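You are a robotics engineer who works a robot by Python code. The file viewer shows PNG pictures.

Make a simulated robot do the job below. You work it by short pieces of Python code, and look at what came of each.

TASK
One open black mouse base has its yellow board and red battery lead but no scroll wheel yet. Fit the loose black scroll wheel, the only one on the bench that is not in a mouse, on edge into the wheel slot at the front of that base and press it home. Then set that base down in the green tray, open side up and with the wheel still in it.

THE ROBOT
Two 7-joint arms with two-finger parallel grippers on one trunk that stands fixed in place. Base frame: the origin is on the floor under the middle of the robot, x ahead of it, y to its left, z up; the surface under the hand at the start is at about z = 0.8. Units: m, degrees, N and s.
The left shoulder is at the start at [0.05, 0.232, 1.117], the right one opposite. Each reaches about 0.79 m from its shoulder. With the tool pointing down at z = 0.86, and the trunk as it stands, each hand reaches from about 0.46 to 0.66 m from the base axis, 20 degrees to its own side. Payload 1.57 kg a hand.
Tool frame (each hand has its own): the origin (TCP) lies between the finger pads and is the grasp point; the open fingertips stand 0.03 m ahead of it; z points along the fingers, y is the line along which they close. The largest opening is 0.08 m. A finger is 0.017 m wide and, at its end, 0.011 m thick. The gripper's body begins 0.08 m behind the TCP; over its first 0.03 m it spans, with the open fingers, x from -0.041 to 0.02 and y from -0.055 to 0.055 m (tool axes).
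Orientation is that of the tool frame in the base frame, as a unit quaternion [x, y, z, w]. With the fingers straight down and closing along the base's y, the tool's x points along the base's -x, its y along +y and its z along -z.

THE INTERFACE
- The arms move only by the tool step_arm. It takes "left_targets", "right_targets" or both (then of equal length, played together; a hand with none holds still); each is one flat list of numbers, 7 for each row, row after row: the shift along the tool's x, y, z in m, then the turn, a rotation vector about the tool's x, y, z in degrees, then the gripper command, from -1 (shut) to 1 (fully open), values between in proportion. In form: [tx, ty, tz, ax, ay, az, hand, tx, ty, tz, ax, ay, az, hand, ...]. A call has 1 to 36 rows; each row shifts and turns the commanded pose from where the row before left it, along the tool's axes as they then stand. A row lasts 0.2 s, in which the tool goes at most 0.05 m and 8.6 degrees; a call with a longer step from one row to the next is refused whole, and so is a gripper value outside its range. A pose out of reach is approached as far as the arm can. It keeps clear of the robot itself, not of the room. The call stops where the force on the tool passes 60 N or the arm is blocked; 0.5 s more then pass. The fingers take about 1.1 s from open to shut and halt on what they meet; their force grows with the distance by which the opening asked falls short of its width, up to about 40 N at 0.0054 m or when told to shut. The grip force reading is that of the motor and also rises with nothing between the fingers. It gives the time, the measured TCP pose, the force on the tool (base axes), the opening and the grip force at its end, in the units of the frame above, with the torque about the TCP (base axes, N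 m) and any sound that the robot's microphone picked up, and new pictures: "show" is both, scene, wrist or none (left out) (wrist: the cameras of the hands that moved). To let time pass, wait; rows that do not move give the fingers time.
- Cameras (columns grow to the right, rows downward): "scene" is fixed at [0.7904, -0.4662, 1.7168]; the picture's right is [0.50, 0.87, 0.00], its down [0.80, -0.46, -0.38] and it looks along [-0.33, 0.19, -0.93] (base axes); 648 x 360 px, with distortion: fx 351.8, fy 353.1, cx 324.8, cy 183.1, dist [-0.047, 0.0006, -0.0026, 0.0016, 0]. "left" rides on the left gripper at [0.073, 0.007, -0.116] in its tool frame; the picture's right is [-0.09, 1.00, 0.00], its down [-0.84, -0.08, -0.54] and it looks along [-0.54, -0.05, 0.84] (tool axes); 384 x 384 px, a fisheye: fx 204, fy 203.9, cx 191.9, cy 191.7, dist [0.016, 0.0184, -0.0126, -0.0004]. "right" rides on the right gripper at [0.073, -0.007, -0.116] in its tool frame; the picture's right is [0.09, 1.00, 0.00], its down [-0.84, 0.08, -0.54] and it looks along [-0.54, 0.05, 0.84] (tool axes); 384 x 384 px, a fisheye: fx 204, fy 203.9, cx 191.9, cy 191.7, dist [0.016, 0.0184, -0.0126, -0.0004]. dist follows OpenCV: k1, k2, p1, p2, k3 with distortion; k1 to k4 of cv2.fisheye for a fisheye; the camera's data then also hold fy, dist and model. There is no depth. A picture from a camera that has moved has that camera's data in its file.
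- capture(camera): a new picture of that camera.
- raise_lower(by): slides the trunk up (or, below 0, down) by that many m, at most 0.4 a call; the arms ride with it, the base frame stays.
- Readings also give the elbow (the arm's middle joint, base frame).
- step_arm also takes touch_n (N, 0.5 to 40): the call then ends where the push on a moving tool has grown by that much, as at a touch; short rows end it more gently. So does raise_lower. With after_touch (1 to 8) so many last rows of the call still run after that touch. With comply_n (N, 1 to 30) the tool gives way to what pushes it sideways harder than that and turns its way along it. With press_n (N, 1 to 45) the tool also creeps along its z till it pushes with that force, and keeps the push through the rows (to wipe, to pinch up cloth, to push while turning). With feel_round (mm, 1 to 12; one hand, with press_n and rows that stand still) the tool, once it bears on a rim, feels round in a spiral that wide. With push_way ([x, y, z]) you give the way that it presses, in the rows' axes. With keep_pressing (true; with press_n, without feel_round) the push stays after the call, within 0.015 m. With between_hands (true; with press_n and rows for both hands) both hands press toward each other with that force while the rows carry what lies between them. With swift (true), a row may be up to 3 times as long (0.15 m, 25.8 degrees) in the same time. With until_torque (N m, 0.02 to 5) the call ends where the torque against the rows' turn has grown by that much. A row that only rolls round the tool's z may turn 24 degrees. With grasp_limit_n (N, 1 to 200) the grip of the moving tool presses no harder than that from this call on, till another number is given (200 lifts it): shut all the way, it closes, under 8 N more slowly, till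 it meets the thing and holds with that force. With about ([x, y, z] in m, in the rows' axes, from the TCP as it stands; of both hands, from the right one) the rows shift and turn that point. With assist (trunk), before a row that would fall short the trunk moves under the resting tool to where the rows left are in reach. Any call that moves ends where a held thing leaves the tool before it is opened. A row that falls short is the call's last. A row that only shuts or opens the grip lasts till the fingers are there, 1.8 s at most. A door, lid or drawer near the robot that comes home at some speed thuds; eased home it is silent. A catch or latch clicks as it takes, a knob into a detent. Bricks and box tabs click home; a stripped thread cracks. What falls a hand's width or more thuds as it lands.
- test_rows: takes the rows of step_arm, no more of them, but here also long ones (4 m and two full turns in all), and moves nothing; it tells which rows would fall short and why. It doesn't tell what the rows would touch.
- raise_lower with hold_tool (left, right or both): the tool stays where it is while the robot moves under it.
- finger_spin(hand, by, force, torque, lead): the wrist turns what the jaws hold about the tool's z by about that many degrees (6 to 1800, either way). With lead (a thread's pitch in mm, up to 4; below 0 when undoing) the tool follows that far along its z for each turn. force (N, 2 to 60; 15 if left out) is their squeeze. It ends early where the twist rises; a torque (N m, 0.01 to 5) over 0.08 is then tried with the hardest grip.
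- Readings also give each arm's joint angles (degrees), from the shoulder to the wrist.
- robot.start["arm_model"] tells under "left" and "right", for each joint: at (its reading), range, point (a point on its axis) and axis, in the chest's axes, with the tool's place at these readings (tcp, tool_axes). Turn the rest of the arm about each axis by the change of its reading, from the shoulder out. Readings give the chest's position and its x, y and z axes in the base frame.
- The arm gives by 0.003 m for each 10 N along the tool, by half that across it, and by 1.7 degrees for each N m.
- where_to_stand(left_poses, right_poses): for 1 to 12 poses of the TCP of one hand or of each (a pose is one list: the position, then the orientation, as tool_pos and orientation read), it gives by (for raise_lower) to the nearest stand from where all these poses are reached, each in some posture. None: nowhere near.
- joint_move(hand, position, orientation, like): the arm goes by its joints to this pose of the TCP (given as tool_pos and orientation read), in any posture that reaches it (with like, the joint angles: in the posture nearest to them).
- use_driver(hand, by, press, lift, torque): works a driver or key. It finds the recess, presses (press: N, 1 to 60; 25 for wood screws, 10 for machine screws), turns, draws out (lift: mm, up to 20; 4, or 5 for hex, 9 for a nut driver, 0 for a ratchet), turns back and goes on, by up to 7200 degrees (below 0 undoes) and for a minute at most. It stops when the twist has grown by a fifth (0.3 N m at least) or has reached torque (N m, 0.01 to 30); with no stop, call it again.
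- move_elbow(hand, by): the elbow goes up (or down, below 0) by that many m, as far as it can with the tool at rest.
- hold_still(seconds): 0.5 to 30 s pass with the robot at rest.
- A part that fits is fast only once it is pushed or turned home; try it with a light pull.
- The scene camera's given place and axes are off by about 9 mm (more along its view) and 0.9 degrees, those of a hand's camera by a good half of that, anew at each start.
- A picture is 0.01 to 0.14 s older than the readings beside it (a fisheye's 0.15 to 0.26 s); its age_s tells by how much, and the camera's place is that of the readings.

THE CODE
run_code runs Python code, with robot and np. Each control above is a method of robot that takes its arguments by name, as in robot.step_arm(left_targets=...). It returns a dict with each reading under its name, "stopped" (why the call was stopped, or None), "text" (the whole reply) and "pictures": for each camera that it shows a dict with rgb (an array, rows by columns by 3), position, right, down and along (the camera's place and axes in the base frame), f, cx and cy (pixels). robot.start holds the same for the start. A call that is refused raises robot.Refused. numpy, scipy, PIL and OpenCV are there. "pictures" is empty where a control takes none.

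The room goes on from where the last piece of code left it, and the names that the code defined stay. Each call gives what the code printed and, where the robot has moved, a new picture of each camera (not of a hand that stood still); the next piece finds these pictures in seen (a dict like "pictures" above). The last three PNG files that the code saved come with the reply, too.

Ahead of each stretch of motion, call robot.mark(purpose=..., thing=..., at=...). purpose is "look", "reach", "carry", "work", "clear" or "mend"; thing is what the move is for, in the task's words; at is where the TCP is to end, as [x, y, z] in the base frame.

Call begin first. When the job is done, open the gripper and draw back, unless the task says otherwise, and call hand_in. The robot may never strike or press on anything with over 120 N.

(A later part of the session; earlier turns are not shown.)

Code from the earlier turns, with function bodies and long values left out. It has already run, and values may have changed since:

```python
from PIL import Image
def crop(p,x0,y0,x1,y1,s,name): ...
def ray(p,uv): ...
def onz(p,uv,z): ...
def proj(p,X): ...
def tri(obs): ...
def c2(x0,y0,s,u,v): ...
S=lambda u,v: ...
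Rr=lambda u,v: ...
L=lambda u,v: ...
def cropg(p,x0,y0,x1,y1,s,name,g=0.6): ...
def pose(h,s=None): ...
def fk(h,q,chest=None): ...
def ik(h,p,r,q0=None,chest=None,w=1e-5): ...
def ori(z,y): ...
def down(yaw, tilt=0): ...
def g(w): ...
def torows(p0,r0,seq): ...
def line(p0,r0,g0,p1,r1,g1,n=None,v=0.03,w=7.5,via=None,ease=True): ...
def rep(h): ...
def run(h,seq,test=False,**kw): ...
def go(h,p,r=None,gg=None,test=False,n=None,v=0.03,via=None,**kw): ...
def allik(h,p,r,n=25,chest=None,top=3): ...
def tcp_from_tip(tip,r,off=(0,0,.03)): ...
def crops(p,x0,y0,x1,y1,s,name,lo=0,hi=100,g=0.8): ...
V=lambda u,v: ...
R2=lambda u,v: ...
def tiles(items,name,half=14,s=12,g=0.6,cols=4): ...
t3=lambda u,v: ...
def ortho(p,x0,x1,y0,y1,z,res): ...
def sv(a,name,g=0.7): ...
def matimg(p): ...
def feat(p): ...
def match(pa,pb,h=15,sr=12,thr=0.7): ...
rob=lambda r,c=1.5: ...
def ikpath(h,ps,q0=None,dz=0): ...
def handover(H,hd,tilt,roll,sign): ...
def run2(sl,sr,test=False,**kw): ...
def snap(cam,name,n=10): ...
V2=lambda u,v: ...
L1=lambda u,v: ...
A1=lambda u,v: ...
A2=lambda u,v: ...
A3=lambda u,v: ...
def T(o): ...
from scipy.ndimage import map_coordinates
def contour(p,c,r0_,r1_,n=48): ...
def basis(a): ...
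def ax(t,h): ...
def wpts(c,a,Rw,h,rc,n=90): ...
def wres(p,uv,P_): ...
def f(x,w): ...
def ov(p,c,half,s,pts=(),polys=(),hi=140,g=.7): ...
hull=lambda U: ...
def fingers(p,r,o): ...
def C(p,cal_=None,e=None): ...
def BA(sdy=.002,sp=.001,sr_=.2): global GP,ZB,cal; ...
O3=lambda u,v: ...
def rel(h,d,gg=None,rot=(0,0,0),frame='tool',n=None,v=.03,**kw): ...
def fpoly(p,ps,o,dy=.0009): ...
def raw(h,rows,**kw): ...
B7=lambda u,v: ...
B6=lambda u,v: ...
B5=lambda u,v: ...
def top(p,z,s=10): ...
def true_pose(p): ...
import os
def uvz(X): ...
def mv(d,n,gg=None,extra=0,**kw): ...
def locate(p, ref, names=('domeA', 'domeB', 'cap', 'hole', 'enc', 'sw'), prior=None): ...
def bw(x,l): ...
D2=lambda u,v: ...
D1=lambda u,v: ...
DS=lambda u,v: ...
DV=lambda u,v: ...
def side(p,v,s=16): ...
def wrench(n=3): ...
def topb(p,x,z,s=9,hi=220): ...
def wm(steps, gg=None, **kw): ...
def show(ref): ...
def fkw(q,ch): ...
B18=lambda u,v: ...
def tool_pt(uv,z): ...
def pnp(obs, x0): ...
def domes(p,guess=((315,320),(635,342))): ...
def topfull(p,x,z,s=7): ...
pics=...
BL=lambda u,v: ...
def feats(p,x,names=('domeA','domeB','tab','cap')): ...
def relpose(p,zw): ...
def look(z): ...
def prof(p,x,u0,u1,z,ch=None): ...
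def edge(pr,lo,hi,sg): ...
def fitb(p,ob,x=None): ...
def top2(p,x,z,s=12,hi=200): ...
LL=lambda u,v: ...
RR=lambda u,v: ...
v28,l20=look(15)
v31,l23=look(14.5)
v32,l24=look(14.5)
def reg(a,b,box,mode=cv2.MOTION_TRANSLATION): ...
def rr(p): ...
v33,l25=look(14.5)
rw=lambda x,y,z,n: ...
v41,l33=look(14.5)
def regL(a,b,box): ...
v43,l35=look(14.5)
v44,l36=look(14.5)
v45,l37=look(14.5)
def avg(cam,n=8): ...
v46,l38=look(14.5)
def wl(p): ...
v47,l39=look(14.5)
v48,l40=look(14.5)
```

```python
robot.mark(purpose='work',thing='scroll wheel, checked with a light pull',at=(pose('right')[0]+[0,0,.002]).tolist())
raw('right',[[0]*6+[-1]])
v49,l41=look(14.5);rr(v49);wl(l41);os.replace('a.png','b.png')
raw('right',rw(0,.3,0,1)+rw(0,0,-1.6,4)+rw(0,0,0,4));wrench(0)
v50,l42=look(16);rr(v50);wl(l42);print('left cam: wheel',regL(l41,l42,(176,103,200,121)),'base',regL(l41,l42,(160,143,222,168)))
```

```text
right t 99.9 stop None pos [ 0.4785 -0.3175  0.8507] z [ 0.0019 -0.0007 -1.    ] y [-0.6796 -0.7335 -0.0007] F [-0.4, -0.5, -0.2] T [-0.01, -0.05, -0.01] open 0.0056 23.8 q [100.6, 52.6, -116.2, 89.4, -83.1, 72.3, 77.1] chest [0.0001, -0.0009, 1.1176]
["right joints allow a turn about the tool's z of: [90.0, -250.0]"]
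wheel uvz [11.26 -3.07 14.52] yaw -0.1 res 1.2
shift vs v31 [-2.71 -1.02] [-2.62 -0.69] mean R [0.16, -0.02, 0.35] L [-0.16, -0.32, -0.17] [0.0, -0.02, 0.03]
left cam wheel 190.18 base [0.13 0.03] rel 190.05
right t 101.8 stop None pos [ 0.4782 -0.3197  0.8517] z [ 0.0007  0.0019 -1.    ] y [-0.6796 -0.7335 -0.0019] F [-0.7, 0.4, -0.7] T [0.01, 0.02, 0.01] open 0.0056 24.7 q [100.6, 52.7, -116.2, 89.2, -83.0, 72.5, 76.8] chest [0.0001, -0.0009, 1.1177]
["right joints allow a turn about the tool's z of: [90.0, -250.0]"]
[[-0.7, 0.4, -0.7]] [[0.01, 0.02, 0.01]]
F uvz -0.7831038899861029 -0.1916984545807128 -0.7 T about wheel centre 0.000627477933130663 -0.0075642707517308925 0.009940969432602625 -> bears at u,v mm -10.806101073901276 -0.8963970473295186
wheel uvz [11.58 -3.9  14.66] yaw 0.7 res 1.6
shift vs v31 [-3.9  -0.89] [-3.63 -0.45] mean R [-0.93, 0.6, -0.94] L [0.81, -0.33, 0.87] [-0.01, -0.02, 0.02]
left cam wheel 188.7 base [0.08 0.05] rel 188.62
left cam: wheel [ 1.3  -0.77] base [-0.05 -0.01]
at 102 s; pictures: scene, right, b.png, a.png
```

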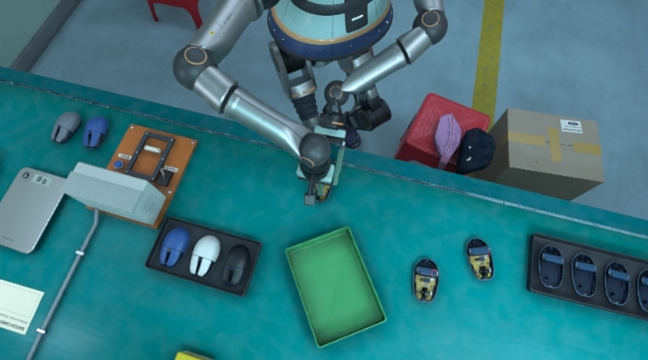

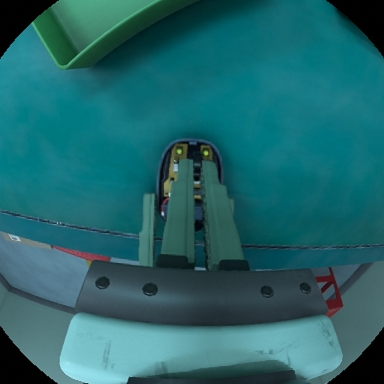

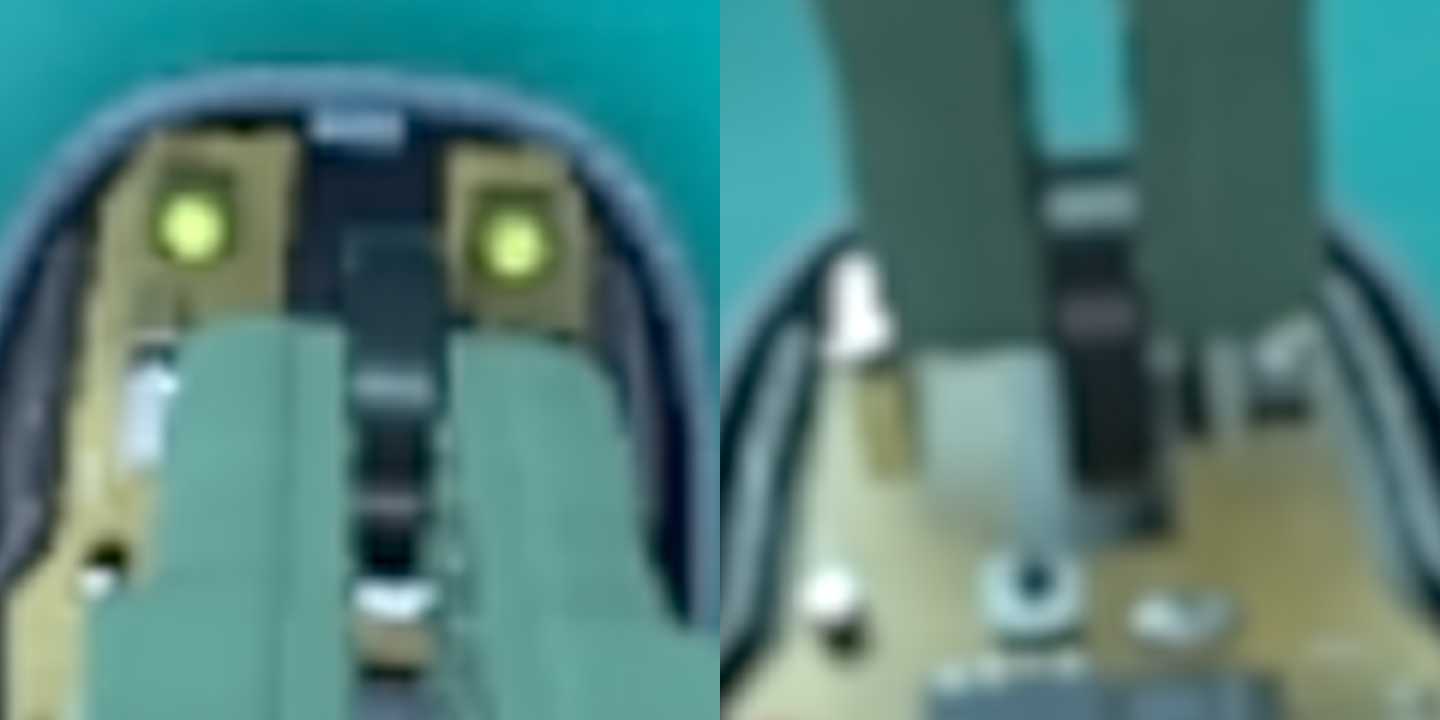

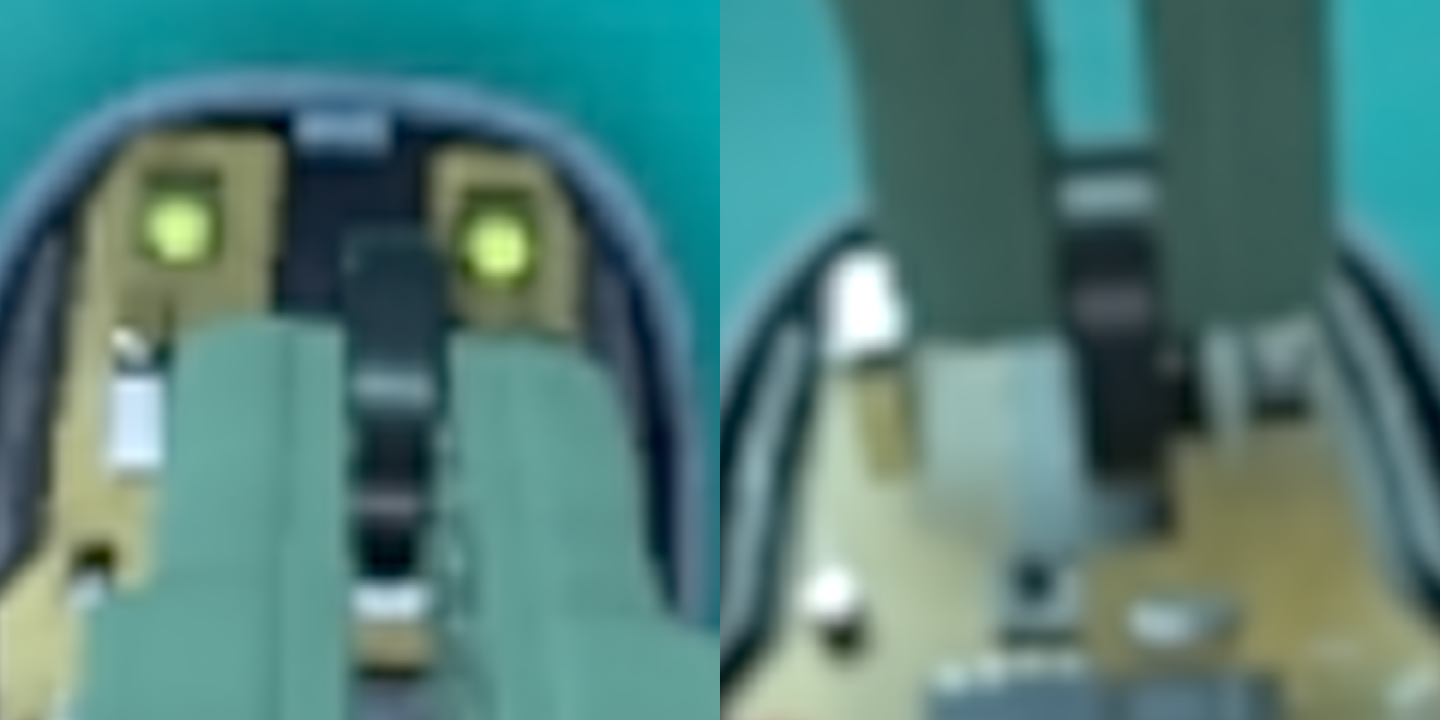

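```python
for nm in ('l19','l20','l21','l22','l23','l24','l25','l26','l27','l29','l31','l32','l33','l34','l35','l36','l37','l38','l39','l40','l42'):
    p=globals()[nm]
    print(nm,'board',regL(l20,p,(174,164,207,183)),'battery/rear',regL(l20,p,(150,186,228,226)),'rimL',regL(l20,p,(148,128,160,160)),'rimR',regL(l20,p,(216,122,230,152)))
Image.fromarray(np.vstack([np.hstack([ov(p,(190,150),42,6,hi=220) for p in ps]) for ps in ((l20,l24,l25),(l35,l37,l42))])).save('a.png')
```

```text
l19 board [-0.01 -0.02] battery/rear [0.02 0.01] rimL [-0.01  0.01] rimR [-0.   -0.11]
l20 board [ 0. -0.] battery/rear [0. 0.] rimL [-0.  0.] rimR [0. 0.]
l21 board [-0.02 -0.02] battery/rear [-0.01  0.01] rimL [-0.01  0.  ] rimR [ 0.02 -0.07]
l22 board [-0.05 -0.06] battery/rear [-0.01  0.02] rimL [-0.01  0.  ] rimR [ 0.   -0.06]
l23 board [-0.05 -0.03] battery/rear [-0.01 -0.01] rimL [0.01 0.02] rimR [-0.01 -0.01]
l24 board [-0.76 -0.41] battery/rear [0.04 0.13] rimL [-0.09 -0.49] rimR [-0.08 -0.56]
l25 board [ 0.2  -1.29] battery/rear [0.05 0.04] rimL [-0.03 -0.3 ] rimR [-0.18 -0.74]
l26 board [ 0.25 -0.7 ] battery/rear [ 0.05 -0.01] rimL [-0.  -0.3] rimR [-0.03 -0.13]
l27 board [0.35 0.02] battery/rear [0.01 0.01] rimL [-0.    0.06] rimR [ 0.   -0.12]
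l29 board [0.36 0.01] battery/rear [0.01 0.  ] rimL [-0.    0.06] rimR [-0.01 -0.1 ]
l31 board [0.41 0.04] battery/rear [0.   0.01] rimL [-0.01  0.07] rimR [ 0.01 -0.12]
l32 board [-0.54  0.01] battery/rear [-0.   -0.03] rimL [0.04 0.01] rimR [0.02 0.01]
l33 board [-0.42  0.01] battery/rear [ 0.01 -0.04] rimL [0.01 0.01] rimR [0.06 0.02]
l34 board [ 0.33 -0.22] battery/rear [ 0.04 -0.04] rimL [ 0.01 -0.01] rimR [ 0.01 -0.08]
l35 board [0.31 0.06] battery/rear [ 0.01 -0.01] rimL [-0.01  0.09] rimR [-0.2  -0.21]
l36 board [0.32 0.02] battery/rear [ 0.01 -0.  ] rimL [-0.    0.06] rimR [-0.01 -0.1 ]
l37 board [-0.15  0.05] battery/rear [-0.01 -0.  ] rimL [-0.01  0.02] rimR [ 0.03 -0.02]
l38 board [-0.15  0.06] battery/rear [ 0.   -0.01] rimL [ 0.   -0.01] rimR [0.05 0.  ]
l39 board [-0.11  0.03] battery/rear [ 0.01 -0.01] rimL [-0.   -0.01] rimR [ 0.01 -0.05]
l40 board [-0.2  -0.02] battery/rear [0.02 0.  ] rimL [ 0.   -0.02] rimR [-0.18 -0.12]
l42 board [-0.12  0.04] battery/rear [0.03 0.06] rimL [-0.03 -0.11] rimR [ 0.01 -0.09]
at 102 s; pictures: a.png
```

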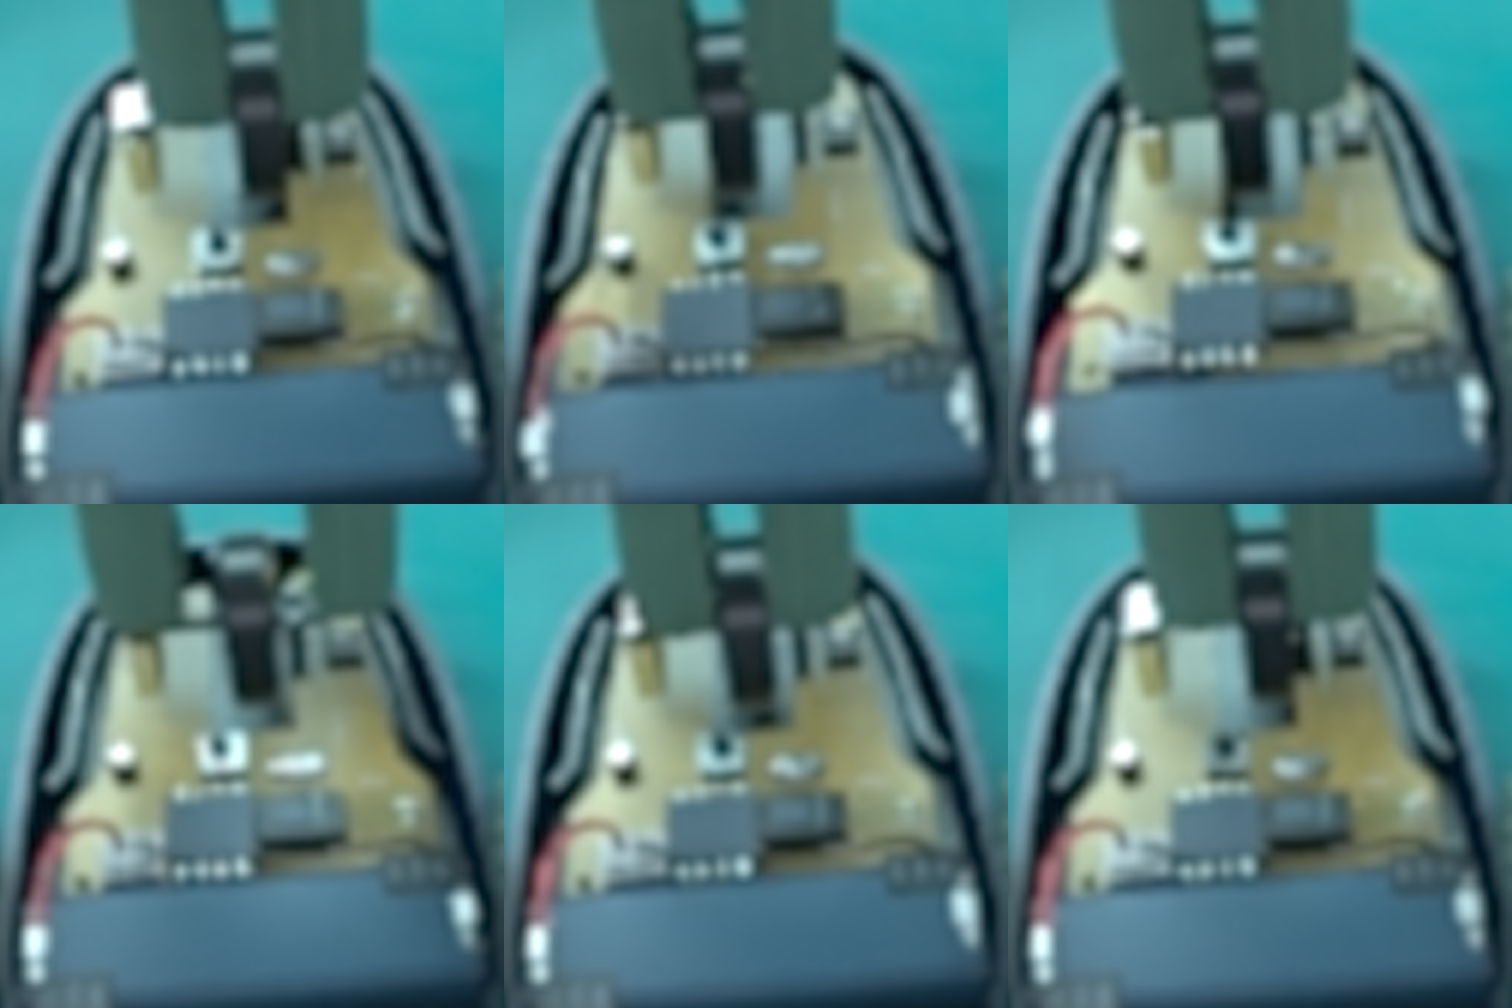

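```python
def bd(p): print('board',regL(l20,p,(174,164,207,183)),'shell',regL(l20,p,(150,186,228,226)),regL(l20,p,(148,128,160,160)),'wheel vs l23',regL(l23,p,(176,112,196,128)))
robot.mark(purpose='work',thing='scroll wheel, pressed home in the wheel slot',at=(pose('right')[0]+[.003,.003,-.001]).tolist())
raw('right',rw(-.6,-.3,1.1,2)+rw(0,-4.5,0,4)+rw(0,0,0,3));wrench(0)
v51,l43=look(14.5);rr(v51);wl(l43);bd(l43)
```

```text
right t 103.7 stop None pos [ 0.4809 -0.3163  0.8501] z [-0.0015 -0.0037 -1.    ] y [-0.6796 -0.7335  0.0037] F [-2.9, -1.6, 1.2] T [-0.08, 0.12, -0.01] open 0.0056 24.7 q [100.4, 51.7, -116.0, 88.5, -82.8, 72.7, 77.0] chest [0.0, -0.0009, 1.1177]
["right joints allow a turn about the tool's z of: [90.0, -250.0]", 'heard: pop']
[[-2.9, -1.6, 1.2]] [[-0.08, 0.12, -0.01]]
F uvz -1.0022183548256276 -3.156827263131547 1.2 T about wheel centre -0.023666263455355996 -0.005038428602916079 -0.009686843668436685 -> bears at u,v mm 4.1986905024300665 -19.721886212796665
wheel uvz [10.33 -1.72 11.1 ] yaw 3.9 res 5.6
shift vs v31 [-2.39 -0.67] [-2.41 -0.79] mean R [-2.7, -1.92, 0.35] L [2.25, 1.41, 0.25] [-0.03, 0.0, 0.15]
left cam wheel 188.53 base [-0.2 -0.2] rel 188.73
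board [-0.71 -0.26] shell [-0.01  0.01] [-0.01 -0.11] wheel vs l23 [ 1.56 -1.11]
at 104 s; pictures: scene, a.png
```

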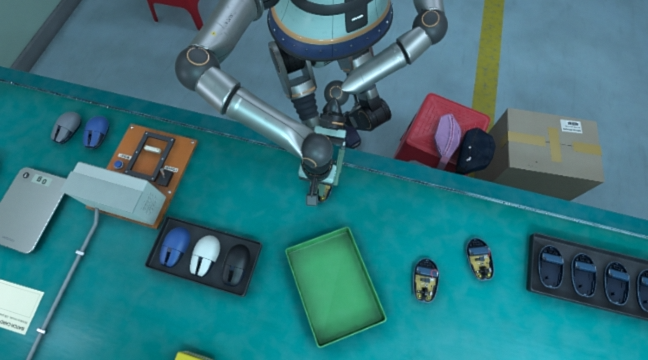

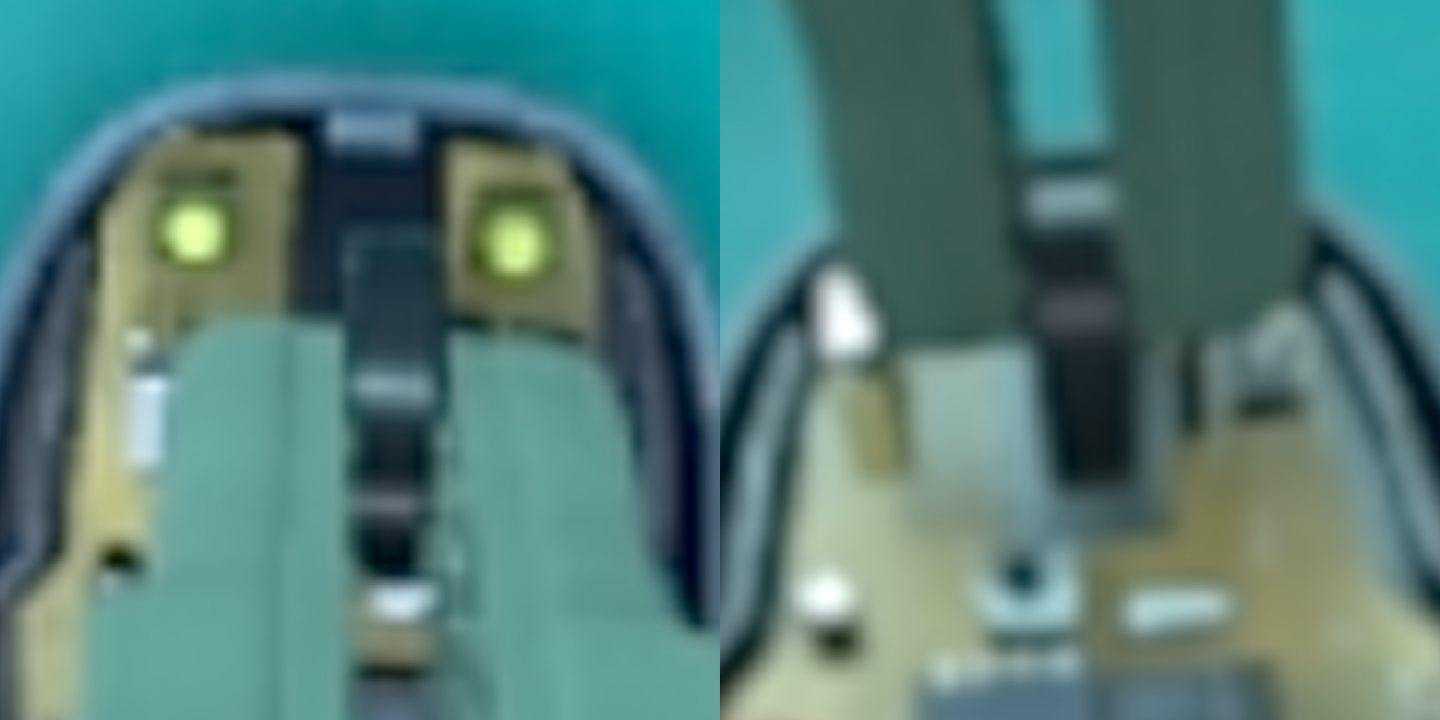

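```python
raw('right',rw(0,2.0,0,2)+rw(0,0,.9,2)+rw(0,-2.5,0,3)+rw(0,0,0,3));wrench(0)
v52,l44=look(14.5);rr(v52);wl(l44);bd(l44)
```

```text
right t 105.8 stop None pos [ 0.4807 -0.3158  0.8496] z [-0.0029 -0.0074 -1.    ] y [-0.681  -0.7323  0.0074] F [-3.4, -2.7, 2.6] T [-0.11, 0.06, 0.02] open 0.0056 24.2 q [100.3, 51.7, -116.0, 88.6, -83.0, 72.6, 77.3] chest [-0.0001, -0.0009, 1.1177]
["right joints allow a turn about the tool's z of: [90.0, -250.0]"]
[[-3.4, -2.7, 2.6]] [[-0.11, 0.06, 0.02]]
F uvz -0.6077155070686421 -4.29891635909194 2.6 T about wheel centre 0.038675461351430275 -0.05439262182602203 0.020643979163273322 -> bears at u,v mm 20.920239163854625 14.875177442857796
wheel uvz [ 9.92 -1.36  9.9 ] yaw 3.4 res 7.3
shift vs v31 [-1.83 -0.66] [-1.51 -0.69] mean R [-2.54, -3.13, 3.26] L [2.27, 1.26, 0.05] [0.01, -0.01, 0.14]
left cam wheel 188.1 base [-0.21 -0.35] rel 188.31
board [-0.74 -0.39] shell [-0.  0.] [ 0.01 -0.13] wheel vs l23 [ 0.93 -0.32]
at 106 s; pictures: scene, a.png
```

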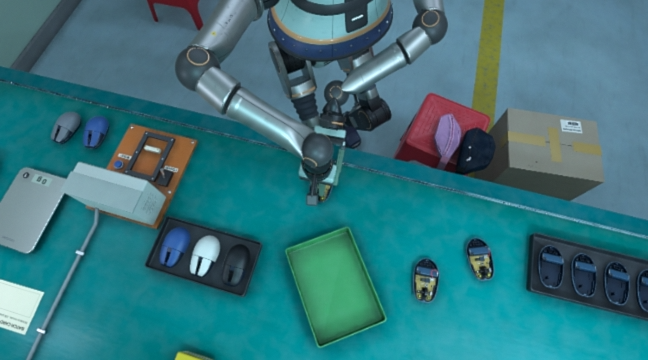

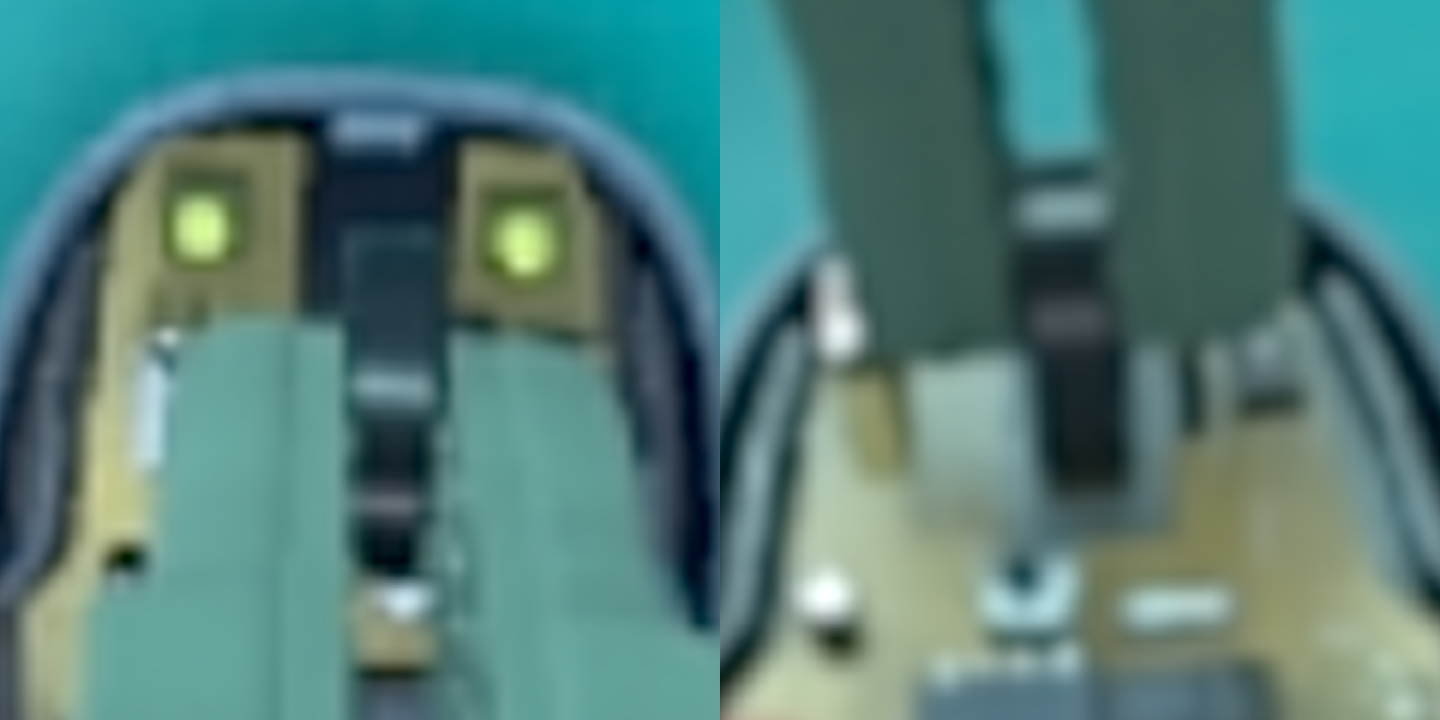

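```python
raw('right',[[0,0,-.0003,0,0,-.3,-1]]*3+rw(0,0,0,3));wrench(0)
v53,l45=look(14.5);rr(v53);wl(l45);bd(l45)
```

```text
right t 107.1 stop None pos [ 0.4818 -0.3148  0.8513] z [-0.0021 -0.0056 -1.    ] y [-0.6637 -0.748   0.0056] F [-1.1, -1.7, 1.4] T [-0.07, 0.03, 0.06] open 0.0056 24.6 q [100.3, 51.5, -115.9, 88.5, -82.9, 72.7, 76.1] chest [0.0001, -0.0009, 1.1176]
["right joints allow a turn about the tool's z of: [100.0, -240.0]"]
[[-1.1, -1.7, 1.4]] [[-0.07, 0.03, 0.06]]
F uvz 0.37229097056586524 -1.9903264639840184 1.4 T about wheel centre 0.0025005777200082266 -0.012529101203919158 0.06009432556967745 -> bears at u,v mm 8.949358002799398 1.786126942863019
wheel uvz [11.31 -0.2  14.83] yaw -2.7 res 2.4
shift vs v31 [ 1.33 -1.05] [ 1.17 -0.19] mean R [-1.09, -1.73, 0.47] L [1.38, 1.91, 0.22] [0.01, -0.03, 0.09]
left cam wheel 186.1 base [-0.31 -0.02] rel 186.41
board [-0.66 -0.08] shell [-0.01 -0.  ] [-0.01 -0.05] wheel vs l23 [-1.42 -0.32]
at 107 s; pictures: scene, a.png
```

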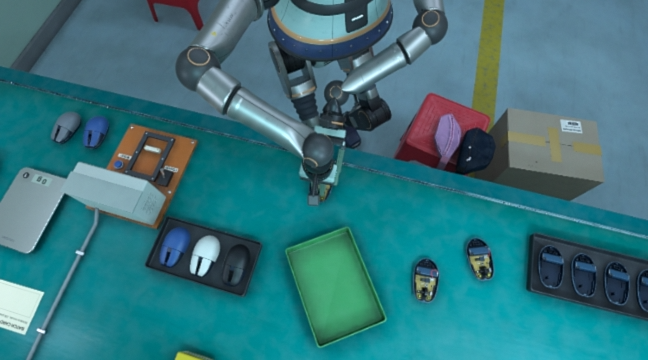

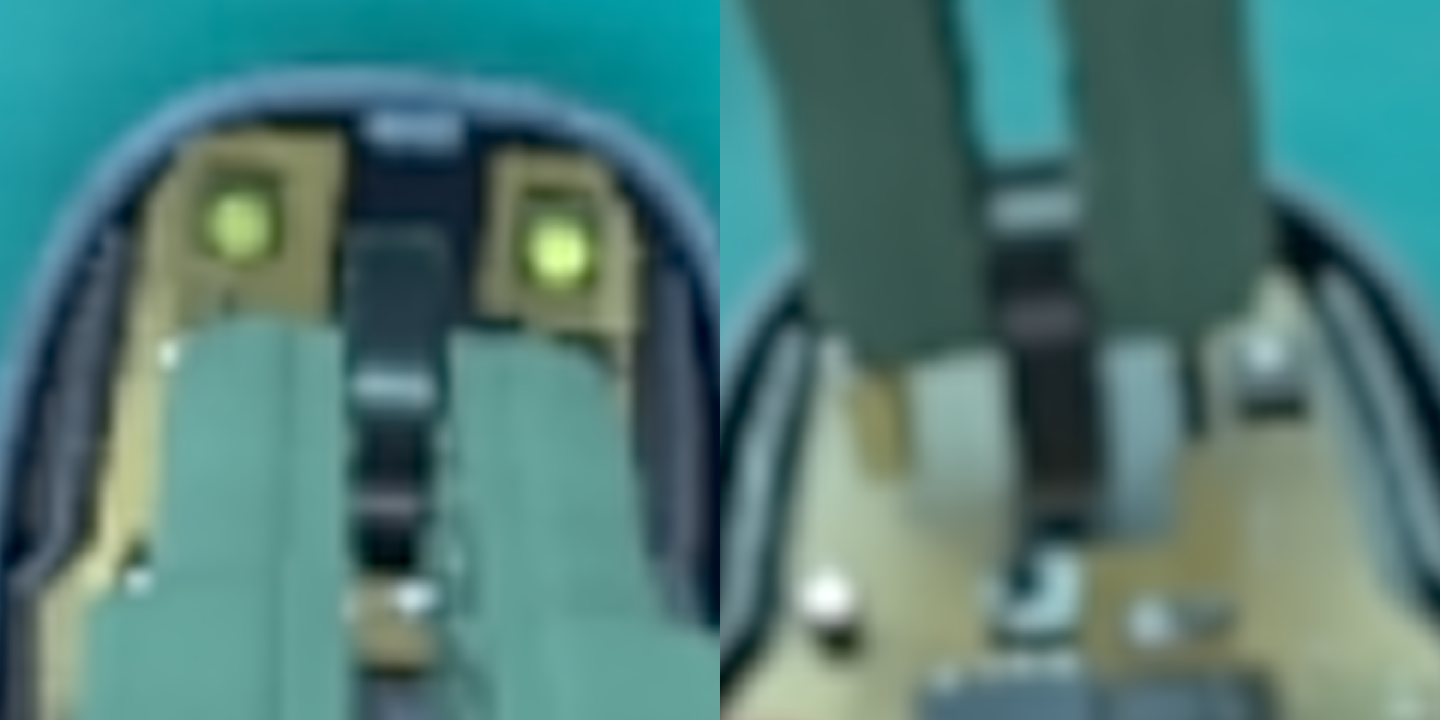

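```python
raw('right',rw(0,-7,-.9,6)+rw(0,0,0,3));wrench(0)
v54,l46=look(14.5);rr(v54);wl(l46);bd(l46)
```

```text
right t 109.0 stop None pos [ 0.4856 -0.3118  0.8506] z [-0.0099 -0.0091 -0.9999] y [-0.6622 -0.7492  0.0133] F [-4.7, -6.1, 2.9] T [-0.16, 0.15, 0.13] open 0.0056 24.4 q [100.0, 50.3, -115.7, 87.4, -82.6, 73.2, 75.9] chest [-0.0001, -0.0009, 1.1177]
["right joints allow a turn about the tool's z of: [100.0, -240.0]"]
[[-4.7, -6.1, 2.9]] [[-0.16, 0.15, 0.13]]
F uvz 0.7897033679741466 -7.660050168935599 2.9 T about wheel centre 0.06551992902994133 0.027790337981664404 0.12935657742305315 -> bears at u,v mm -9.582875166091174 22.59307897584184
wheel uvz [10.04  0.68  9.97] yaw 1.3 res 6.9
shift vs v31 [ 1.43 -0.79] [ 1.54 -0.43] mean R [-4.79, -5.37, 1.88] L [3.33, 4.24, 0.35] [-0.01, 0.02, 0.2]
left cam wheel 185.4 base [-0.45 -0.16] rel 185.85
board [-0.98 -0.26] shell [-0.06  0.  ] [-0.03 -0.12] wheel vs l23 [-2.66 -0.47]
at 109 s; pictures: scene, right, a.png
```

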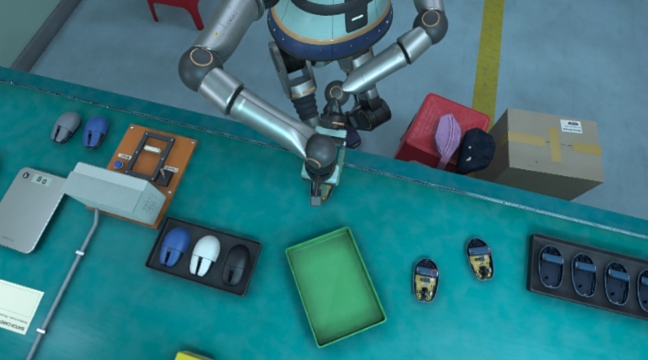

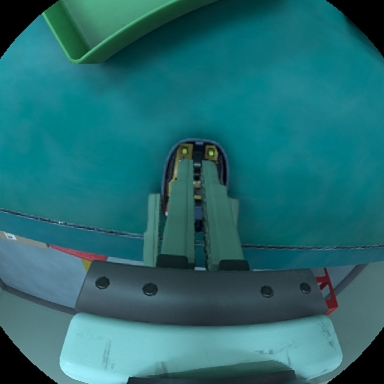

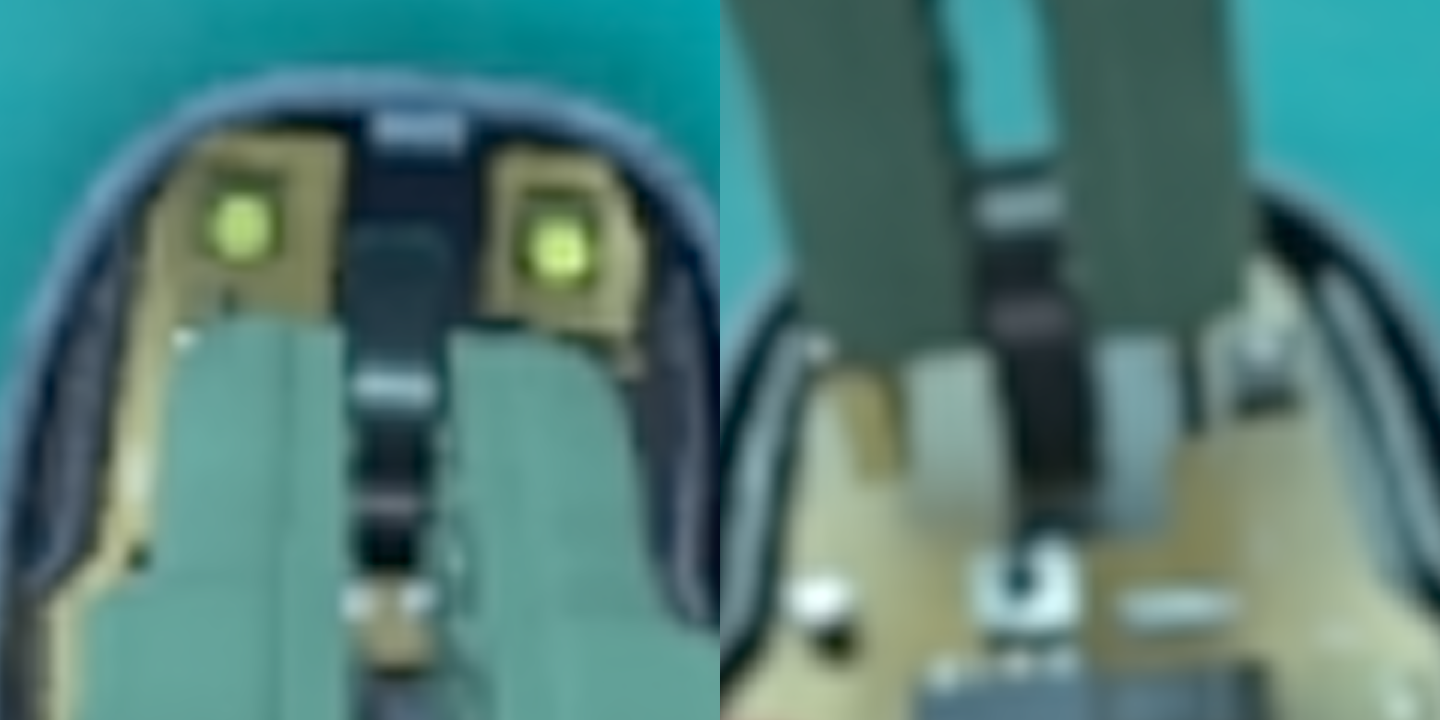

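```python
raw('right',rw(0,8.5,.9,5)+rw(0,2.6,.2,3)+rw(0,0,0,2));wrench(0)
v55,l47=look(14.5);rr(v55);wl(l47);bd(l47)
```

```text
right t 111.1 stop None pos [ 0.4799 -0.3167  0.8493] z [ 0.0007  0.0019 -1.    ] y [-0.667  -0.7451 -0.0019] F [0.8, 1.3, 1.9] T [0.01, -0.02, 0.03] open 0.0056 24.9 q [100.2, 52.3, -115.7, 89.1, -83.2, 72.5, 76.0] chest [0.0, -0.0008, 1.1177]
["right joints allow a turn about the tool's z of: [100.0, -240.0]", 'heard: snap']
[[0.8, 1.3, 1.9]] [[0.01, -0.02, 0.03]]
F uvz -0.31456145159204985 1.4936703428709774 1.9 T about wheel centre -0.034374689956581106 -0.019316687977320505 0.030020953464972203 -> bears at u,v mm 10.166677882800267 -18.09194208241111
wheel uvz [11.54 -0.71 15.35] yaw -1.9 res 2.4
shift vs v31 [ 0.57 -0.95] [0.48 0.07] mean R [0.54, 0.57, 0.95] L [-0.56, -0.49, -0.14] [-0.01, -0.01, -0.04]
left cam wheel 187.45 base [0.11 0.02] rel 187.34
board [ 0.02 -0.07] shell [ 0.01 -0.01] [-0.01  0.01] wheel vs l23 [ 0.01 -0.4 ]
at 111 s; pictures: scene, right, a.png
```

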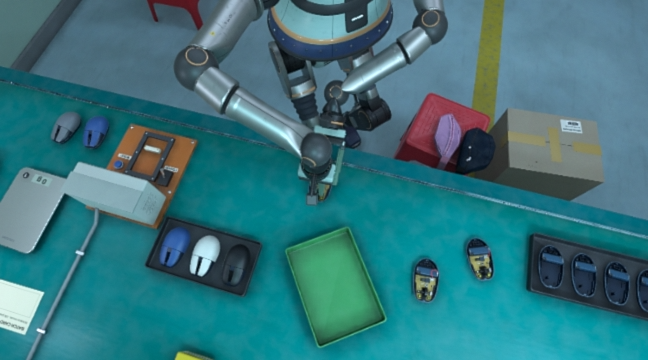

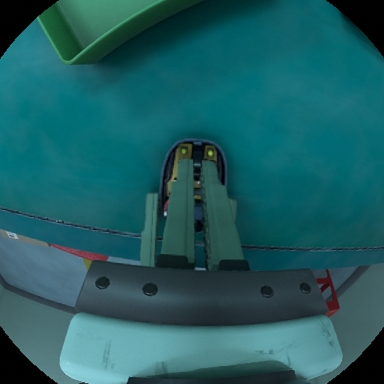

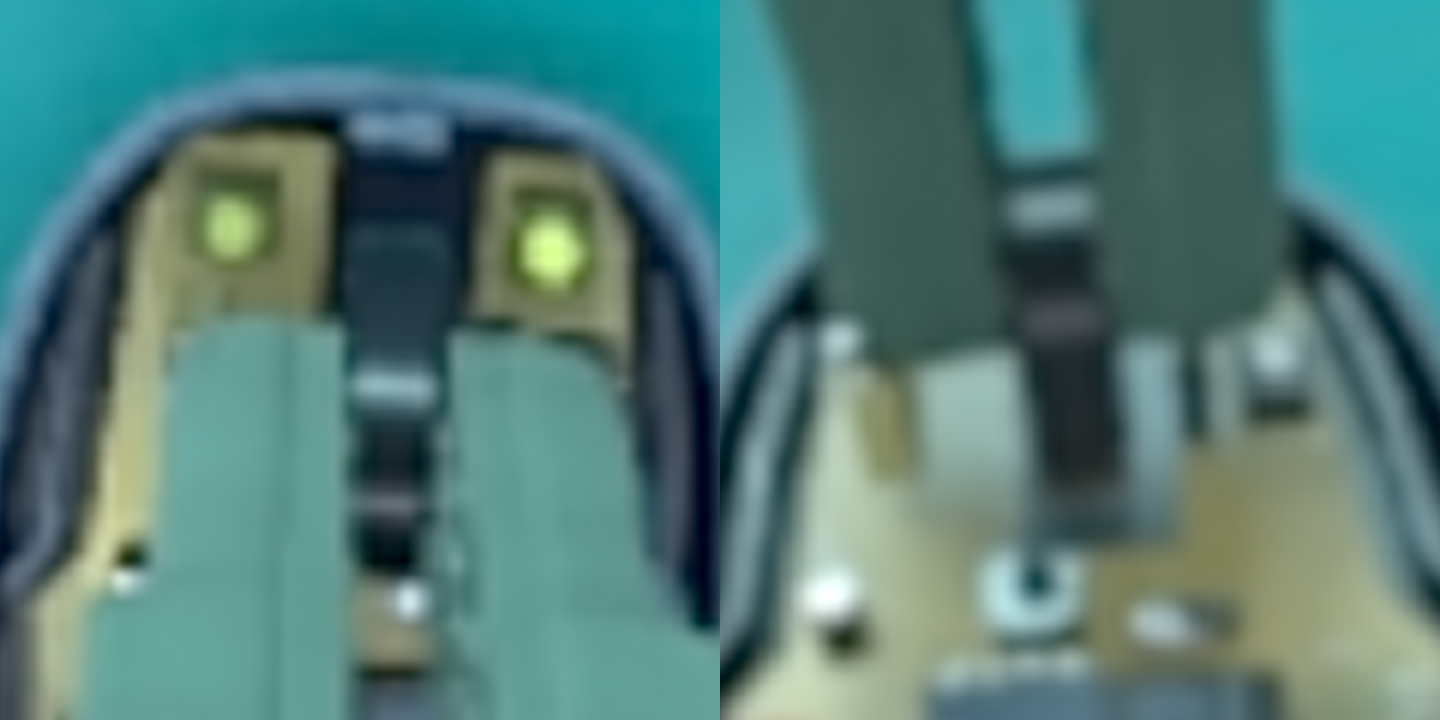

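```python
raw('right',rw(0,0,1.5,1)+rw(-.6,2.2,8.5,5)+rw(0,0,0,3));wrench(0)
v56,l48=look(14.5);rr(v56);wl(l48);bd(l48)
```

```text
right t 113.0 stop None pos [ 0.4796 -0.3168  0.8488] z [ 0.0096  0.0028 -0.9999] y [-0.6622 -0.7492 -0.0084] F [0.1, 0.6, 18.7] T [0.05, -0.03, 0.0] open 0.0056 24.8 q [99.9, 52.7, -115.5, 89.4, -83.6, 72.0, 76.0] chest [-0.0017, 0.0004, 1.1174]
["right joints allow a turn about the tool's z of: [100.0, -240.0]"]
[[0.1, 0.6, 18.7]] [[0.05, -0.03, 0.0]]
F uvz -0.3404753083150224 0.5040600801767491 18.7 T about wheel centre 0.0322991122172503 0.0035580928881351237 -0.0002030183099465168 -> bears at u,v mm -0.19027234695909753 1.7272252522593743
wheel uvz [11.53 -1.31 14.66] yaw -3.8 res 3.2
shift vs v31 [ 0.49 -0.79] [0.49 0.21] mean R [-0.1, 0.74, 18.64] L [-0.05, -2.85, 0.16] [0.09, -0.07, -0.14]
left cam wheel 187.68 base [0.15 0.13] rel 187.53
board [-0.01  0.03] shell [ 0.01 -0.04] [0.06 0.07] wheel vs l23 [ 0.28 -0.08]
at 113 s; pictures: scene, a.png
```

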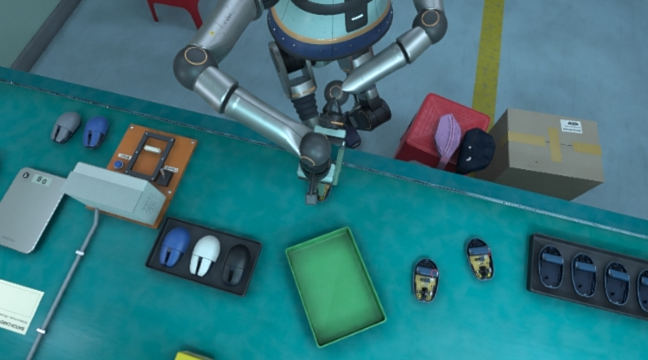

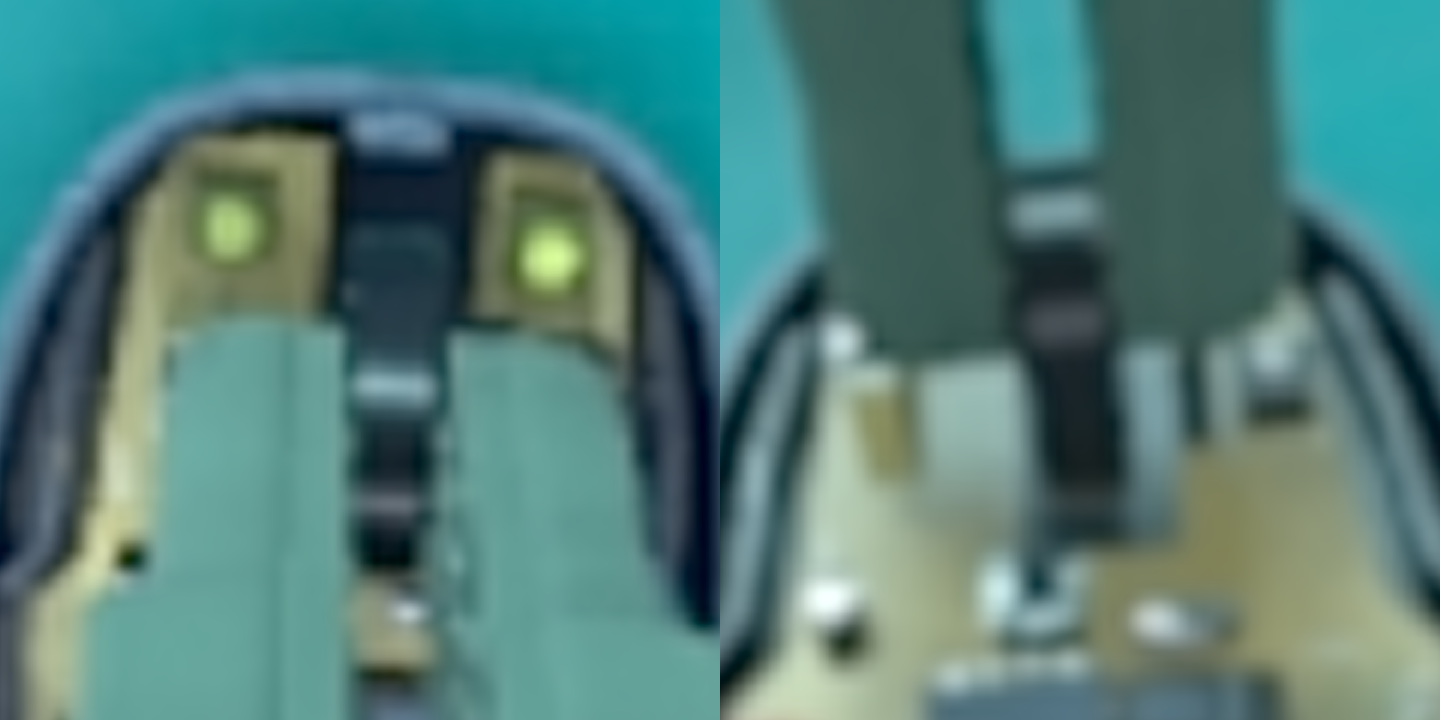

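```python
a,b=pics();wl(b);bd(b)
crops(a,134,100,254,220,7,'a.png',0,220,0.8)
crops(b,128,80,248,230,6,'b.png',0,230,0.8)
s=avg('scene',8);crops(s,0,0,648,360,2,'c.png',0,255,0.9)
```

```text
left cam wheel 187.68 base [0.15 0.13] rel 187.53
board [-0.01  0.02] shell [ 0.01 -0.04] [0.06 0.07] wheel vs l23 [ 0.28 -0.08]
at 113 s; pictures: a.png, b.png, c.png
```

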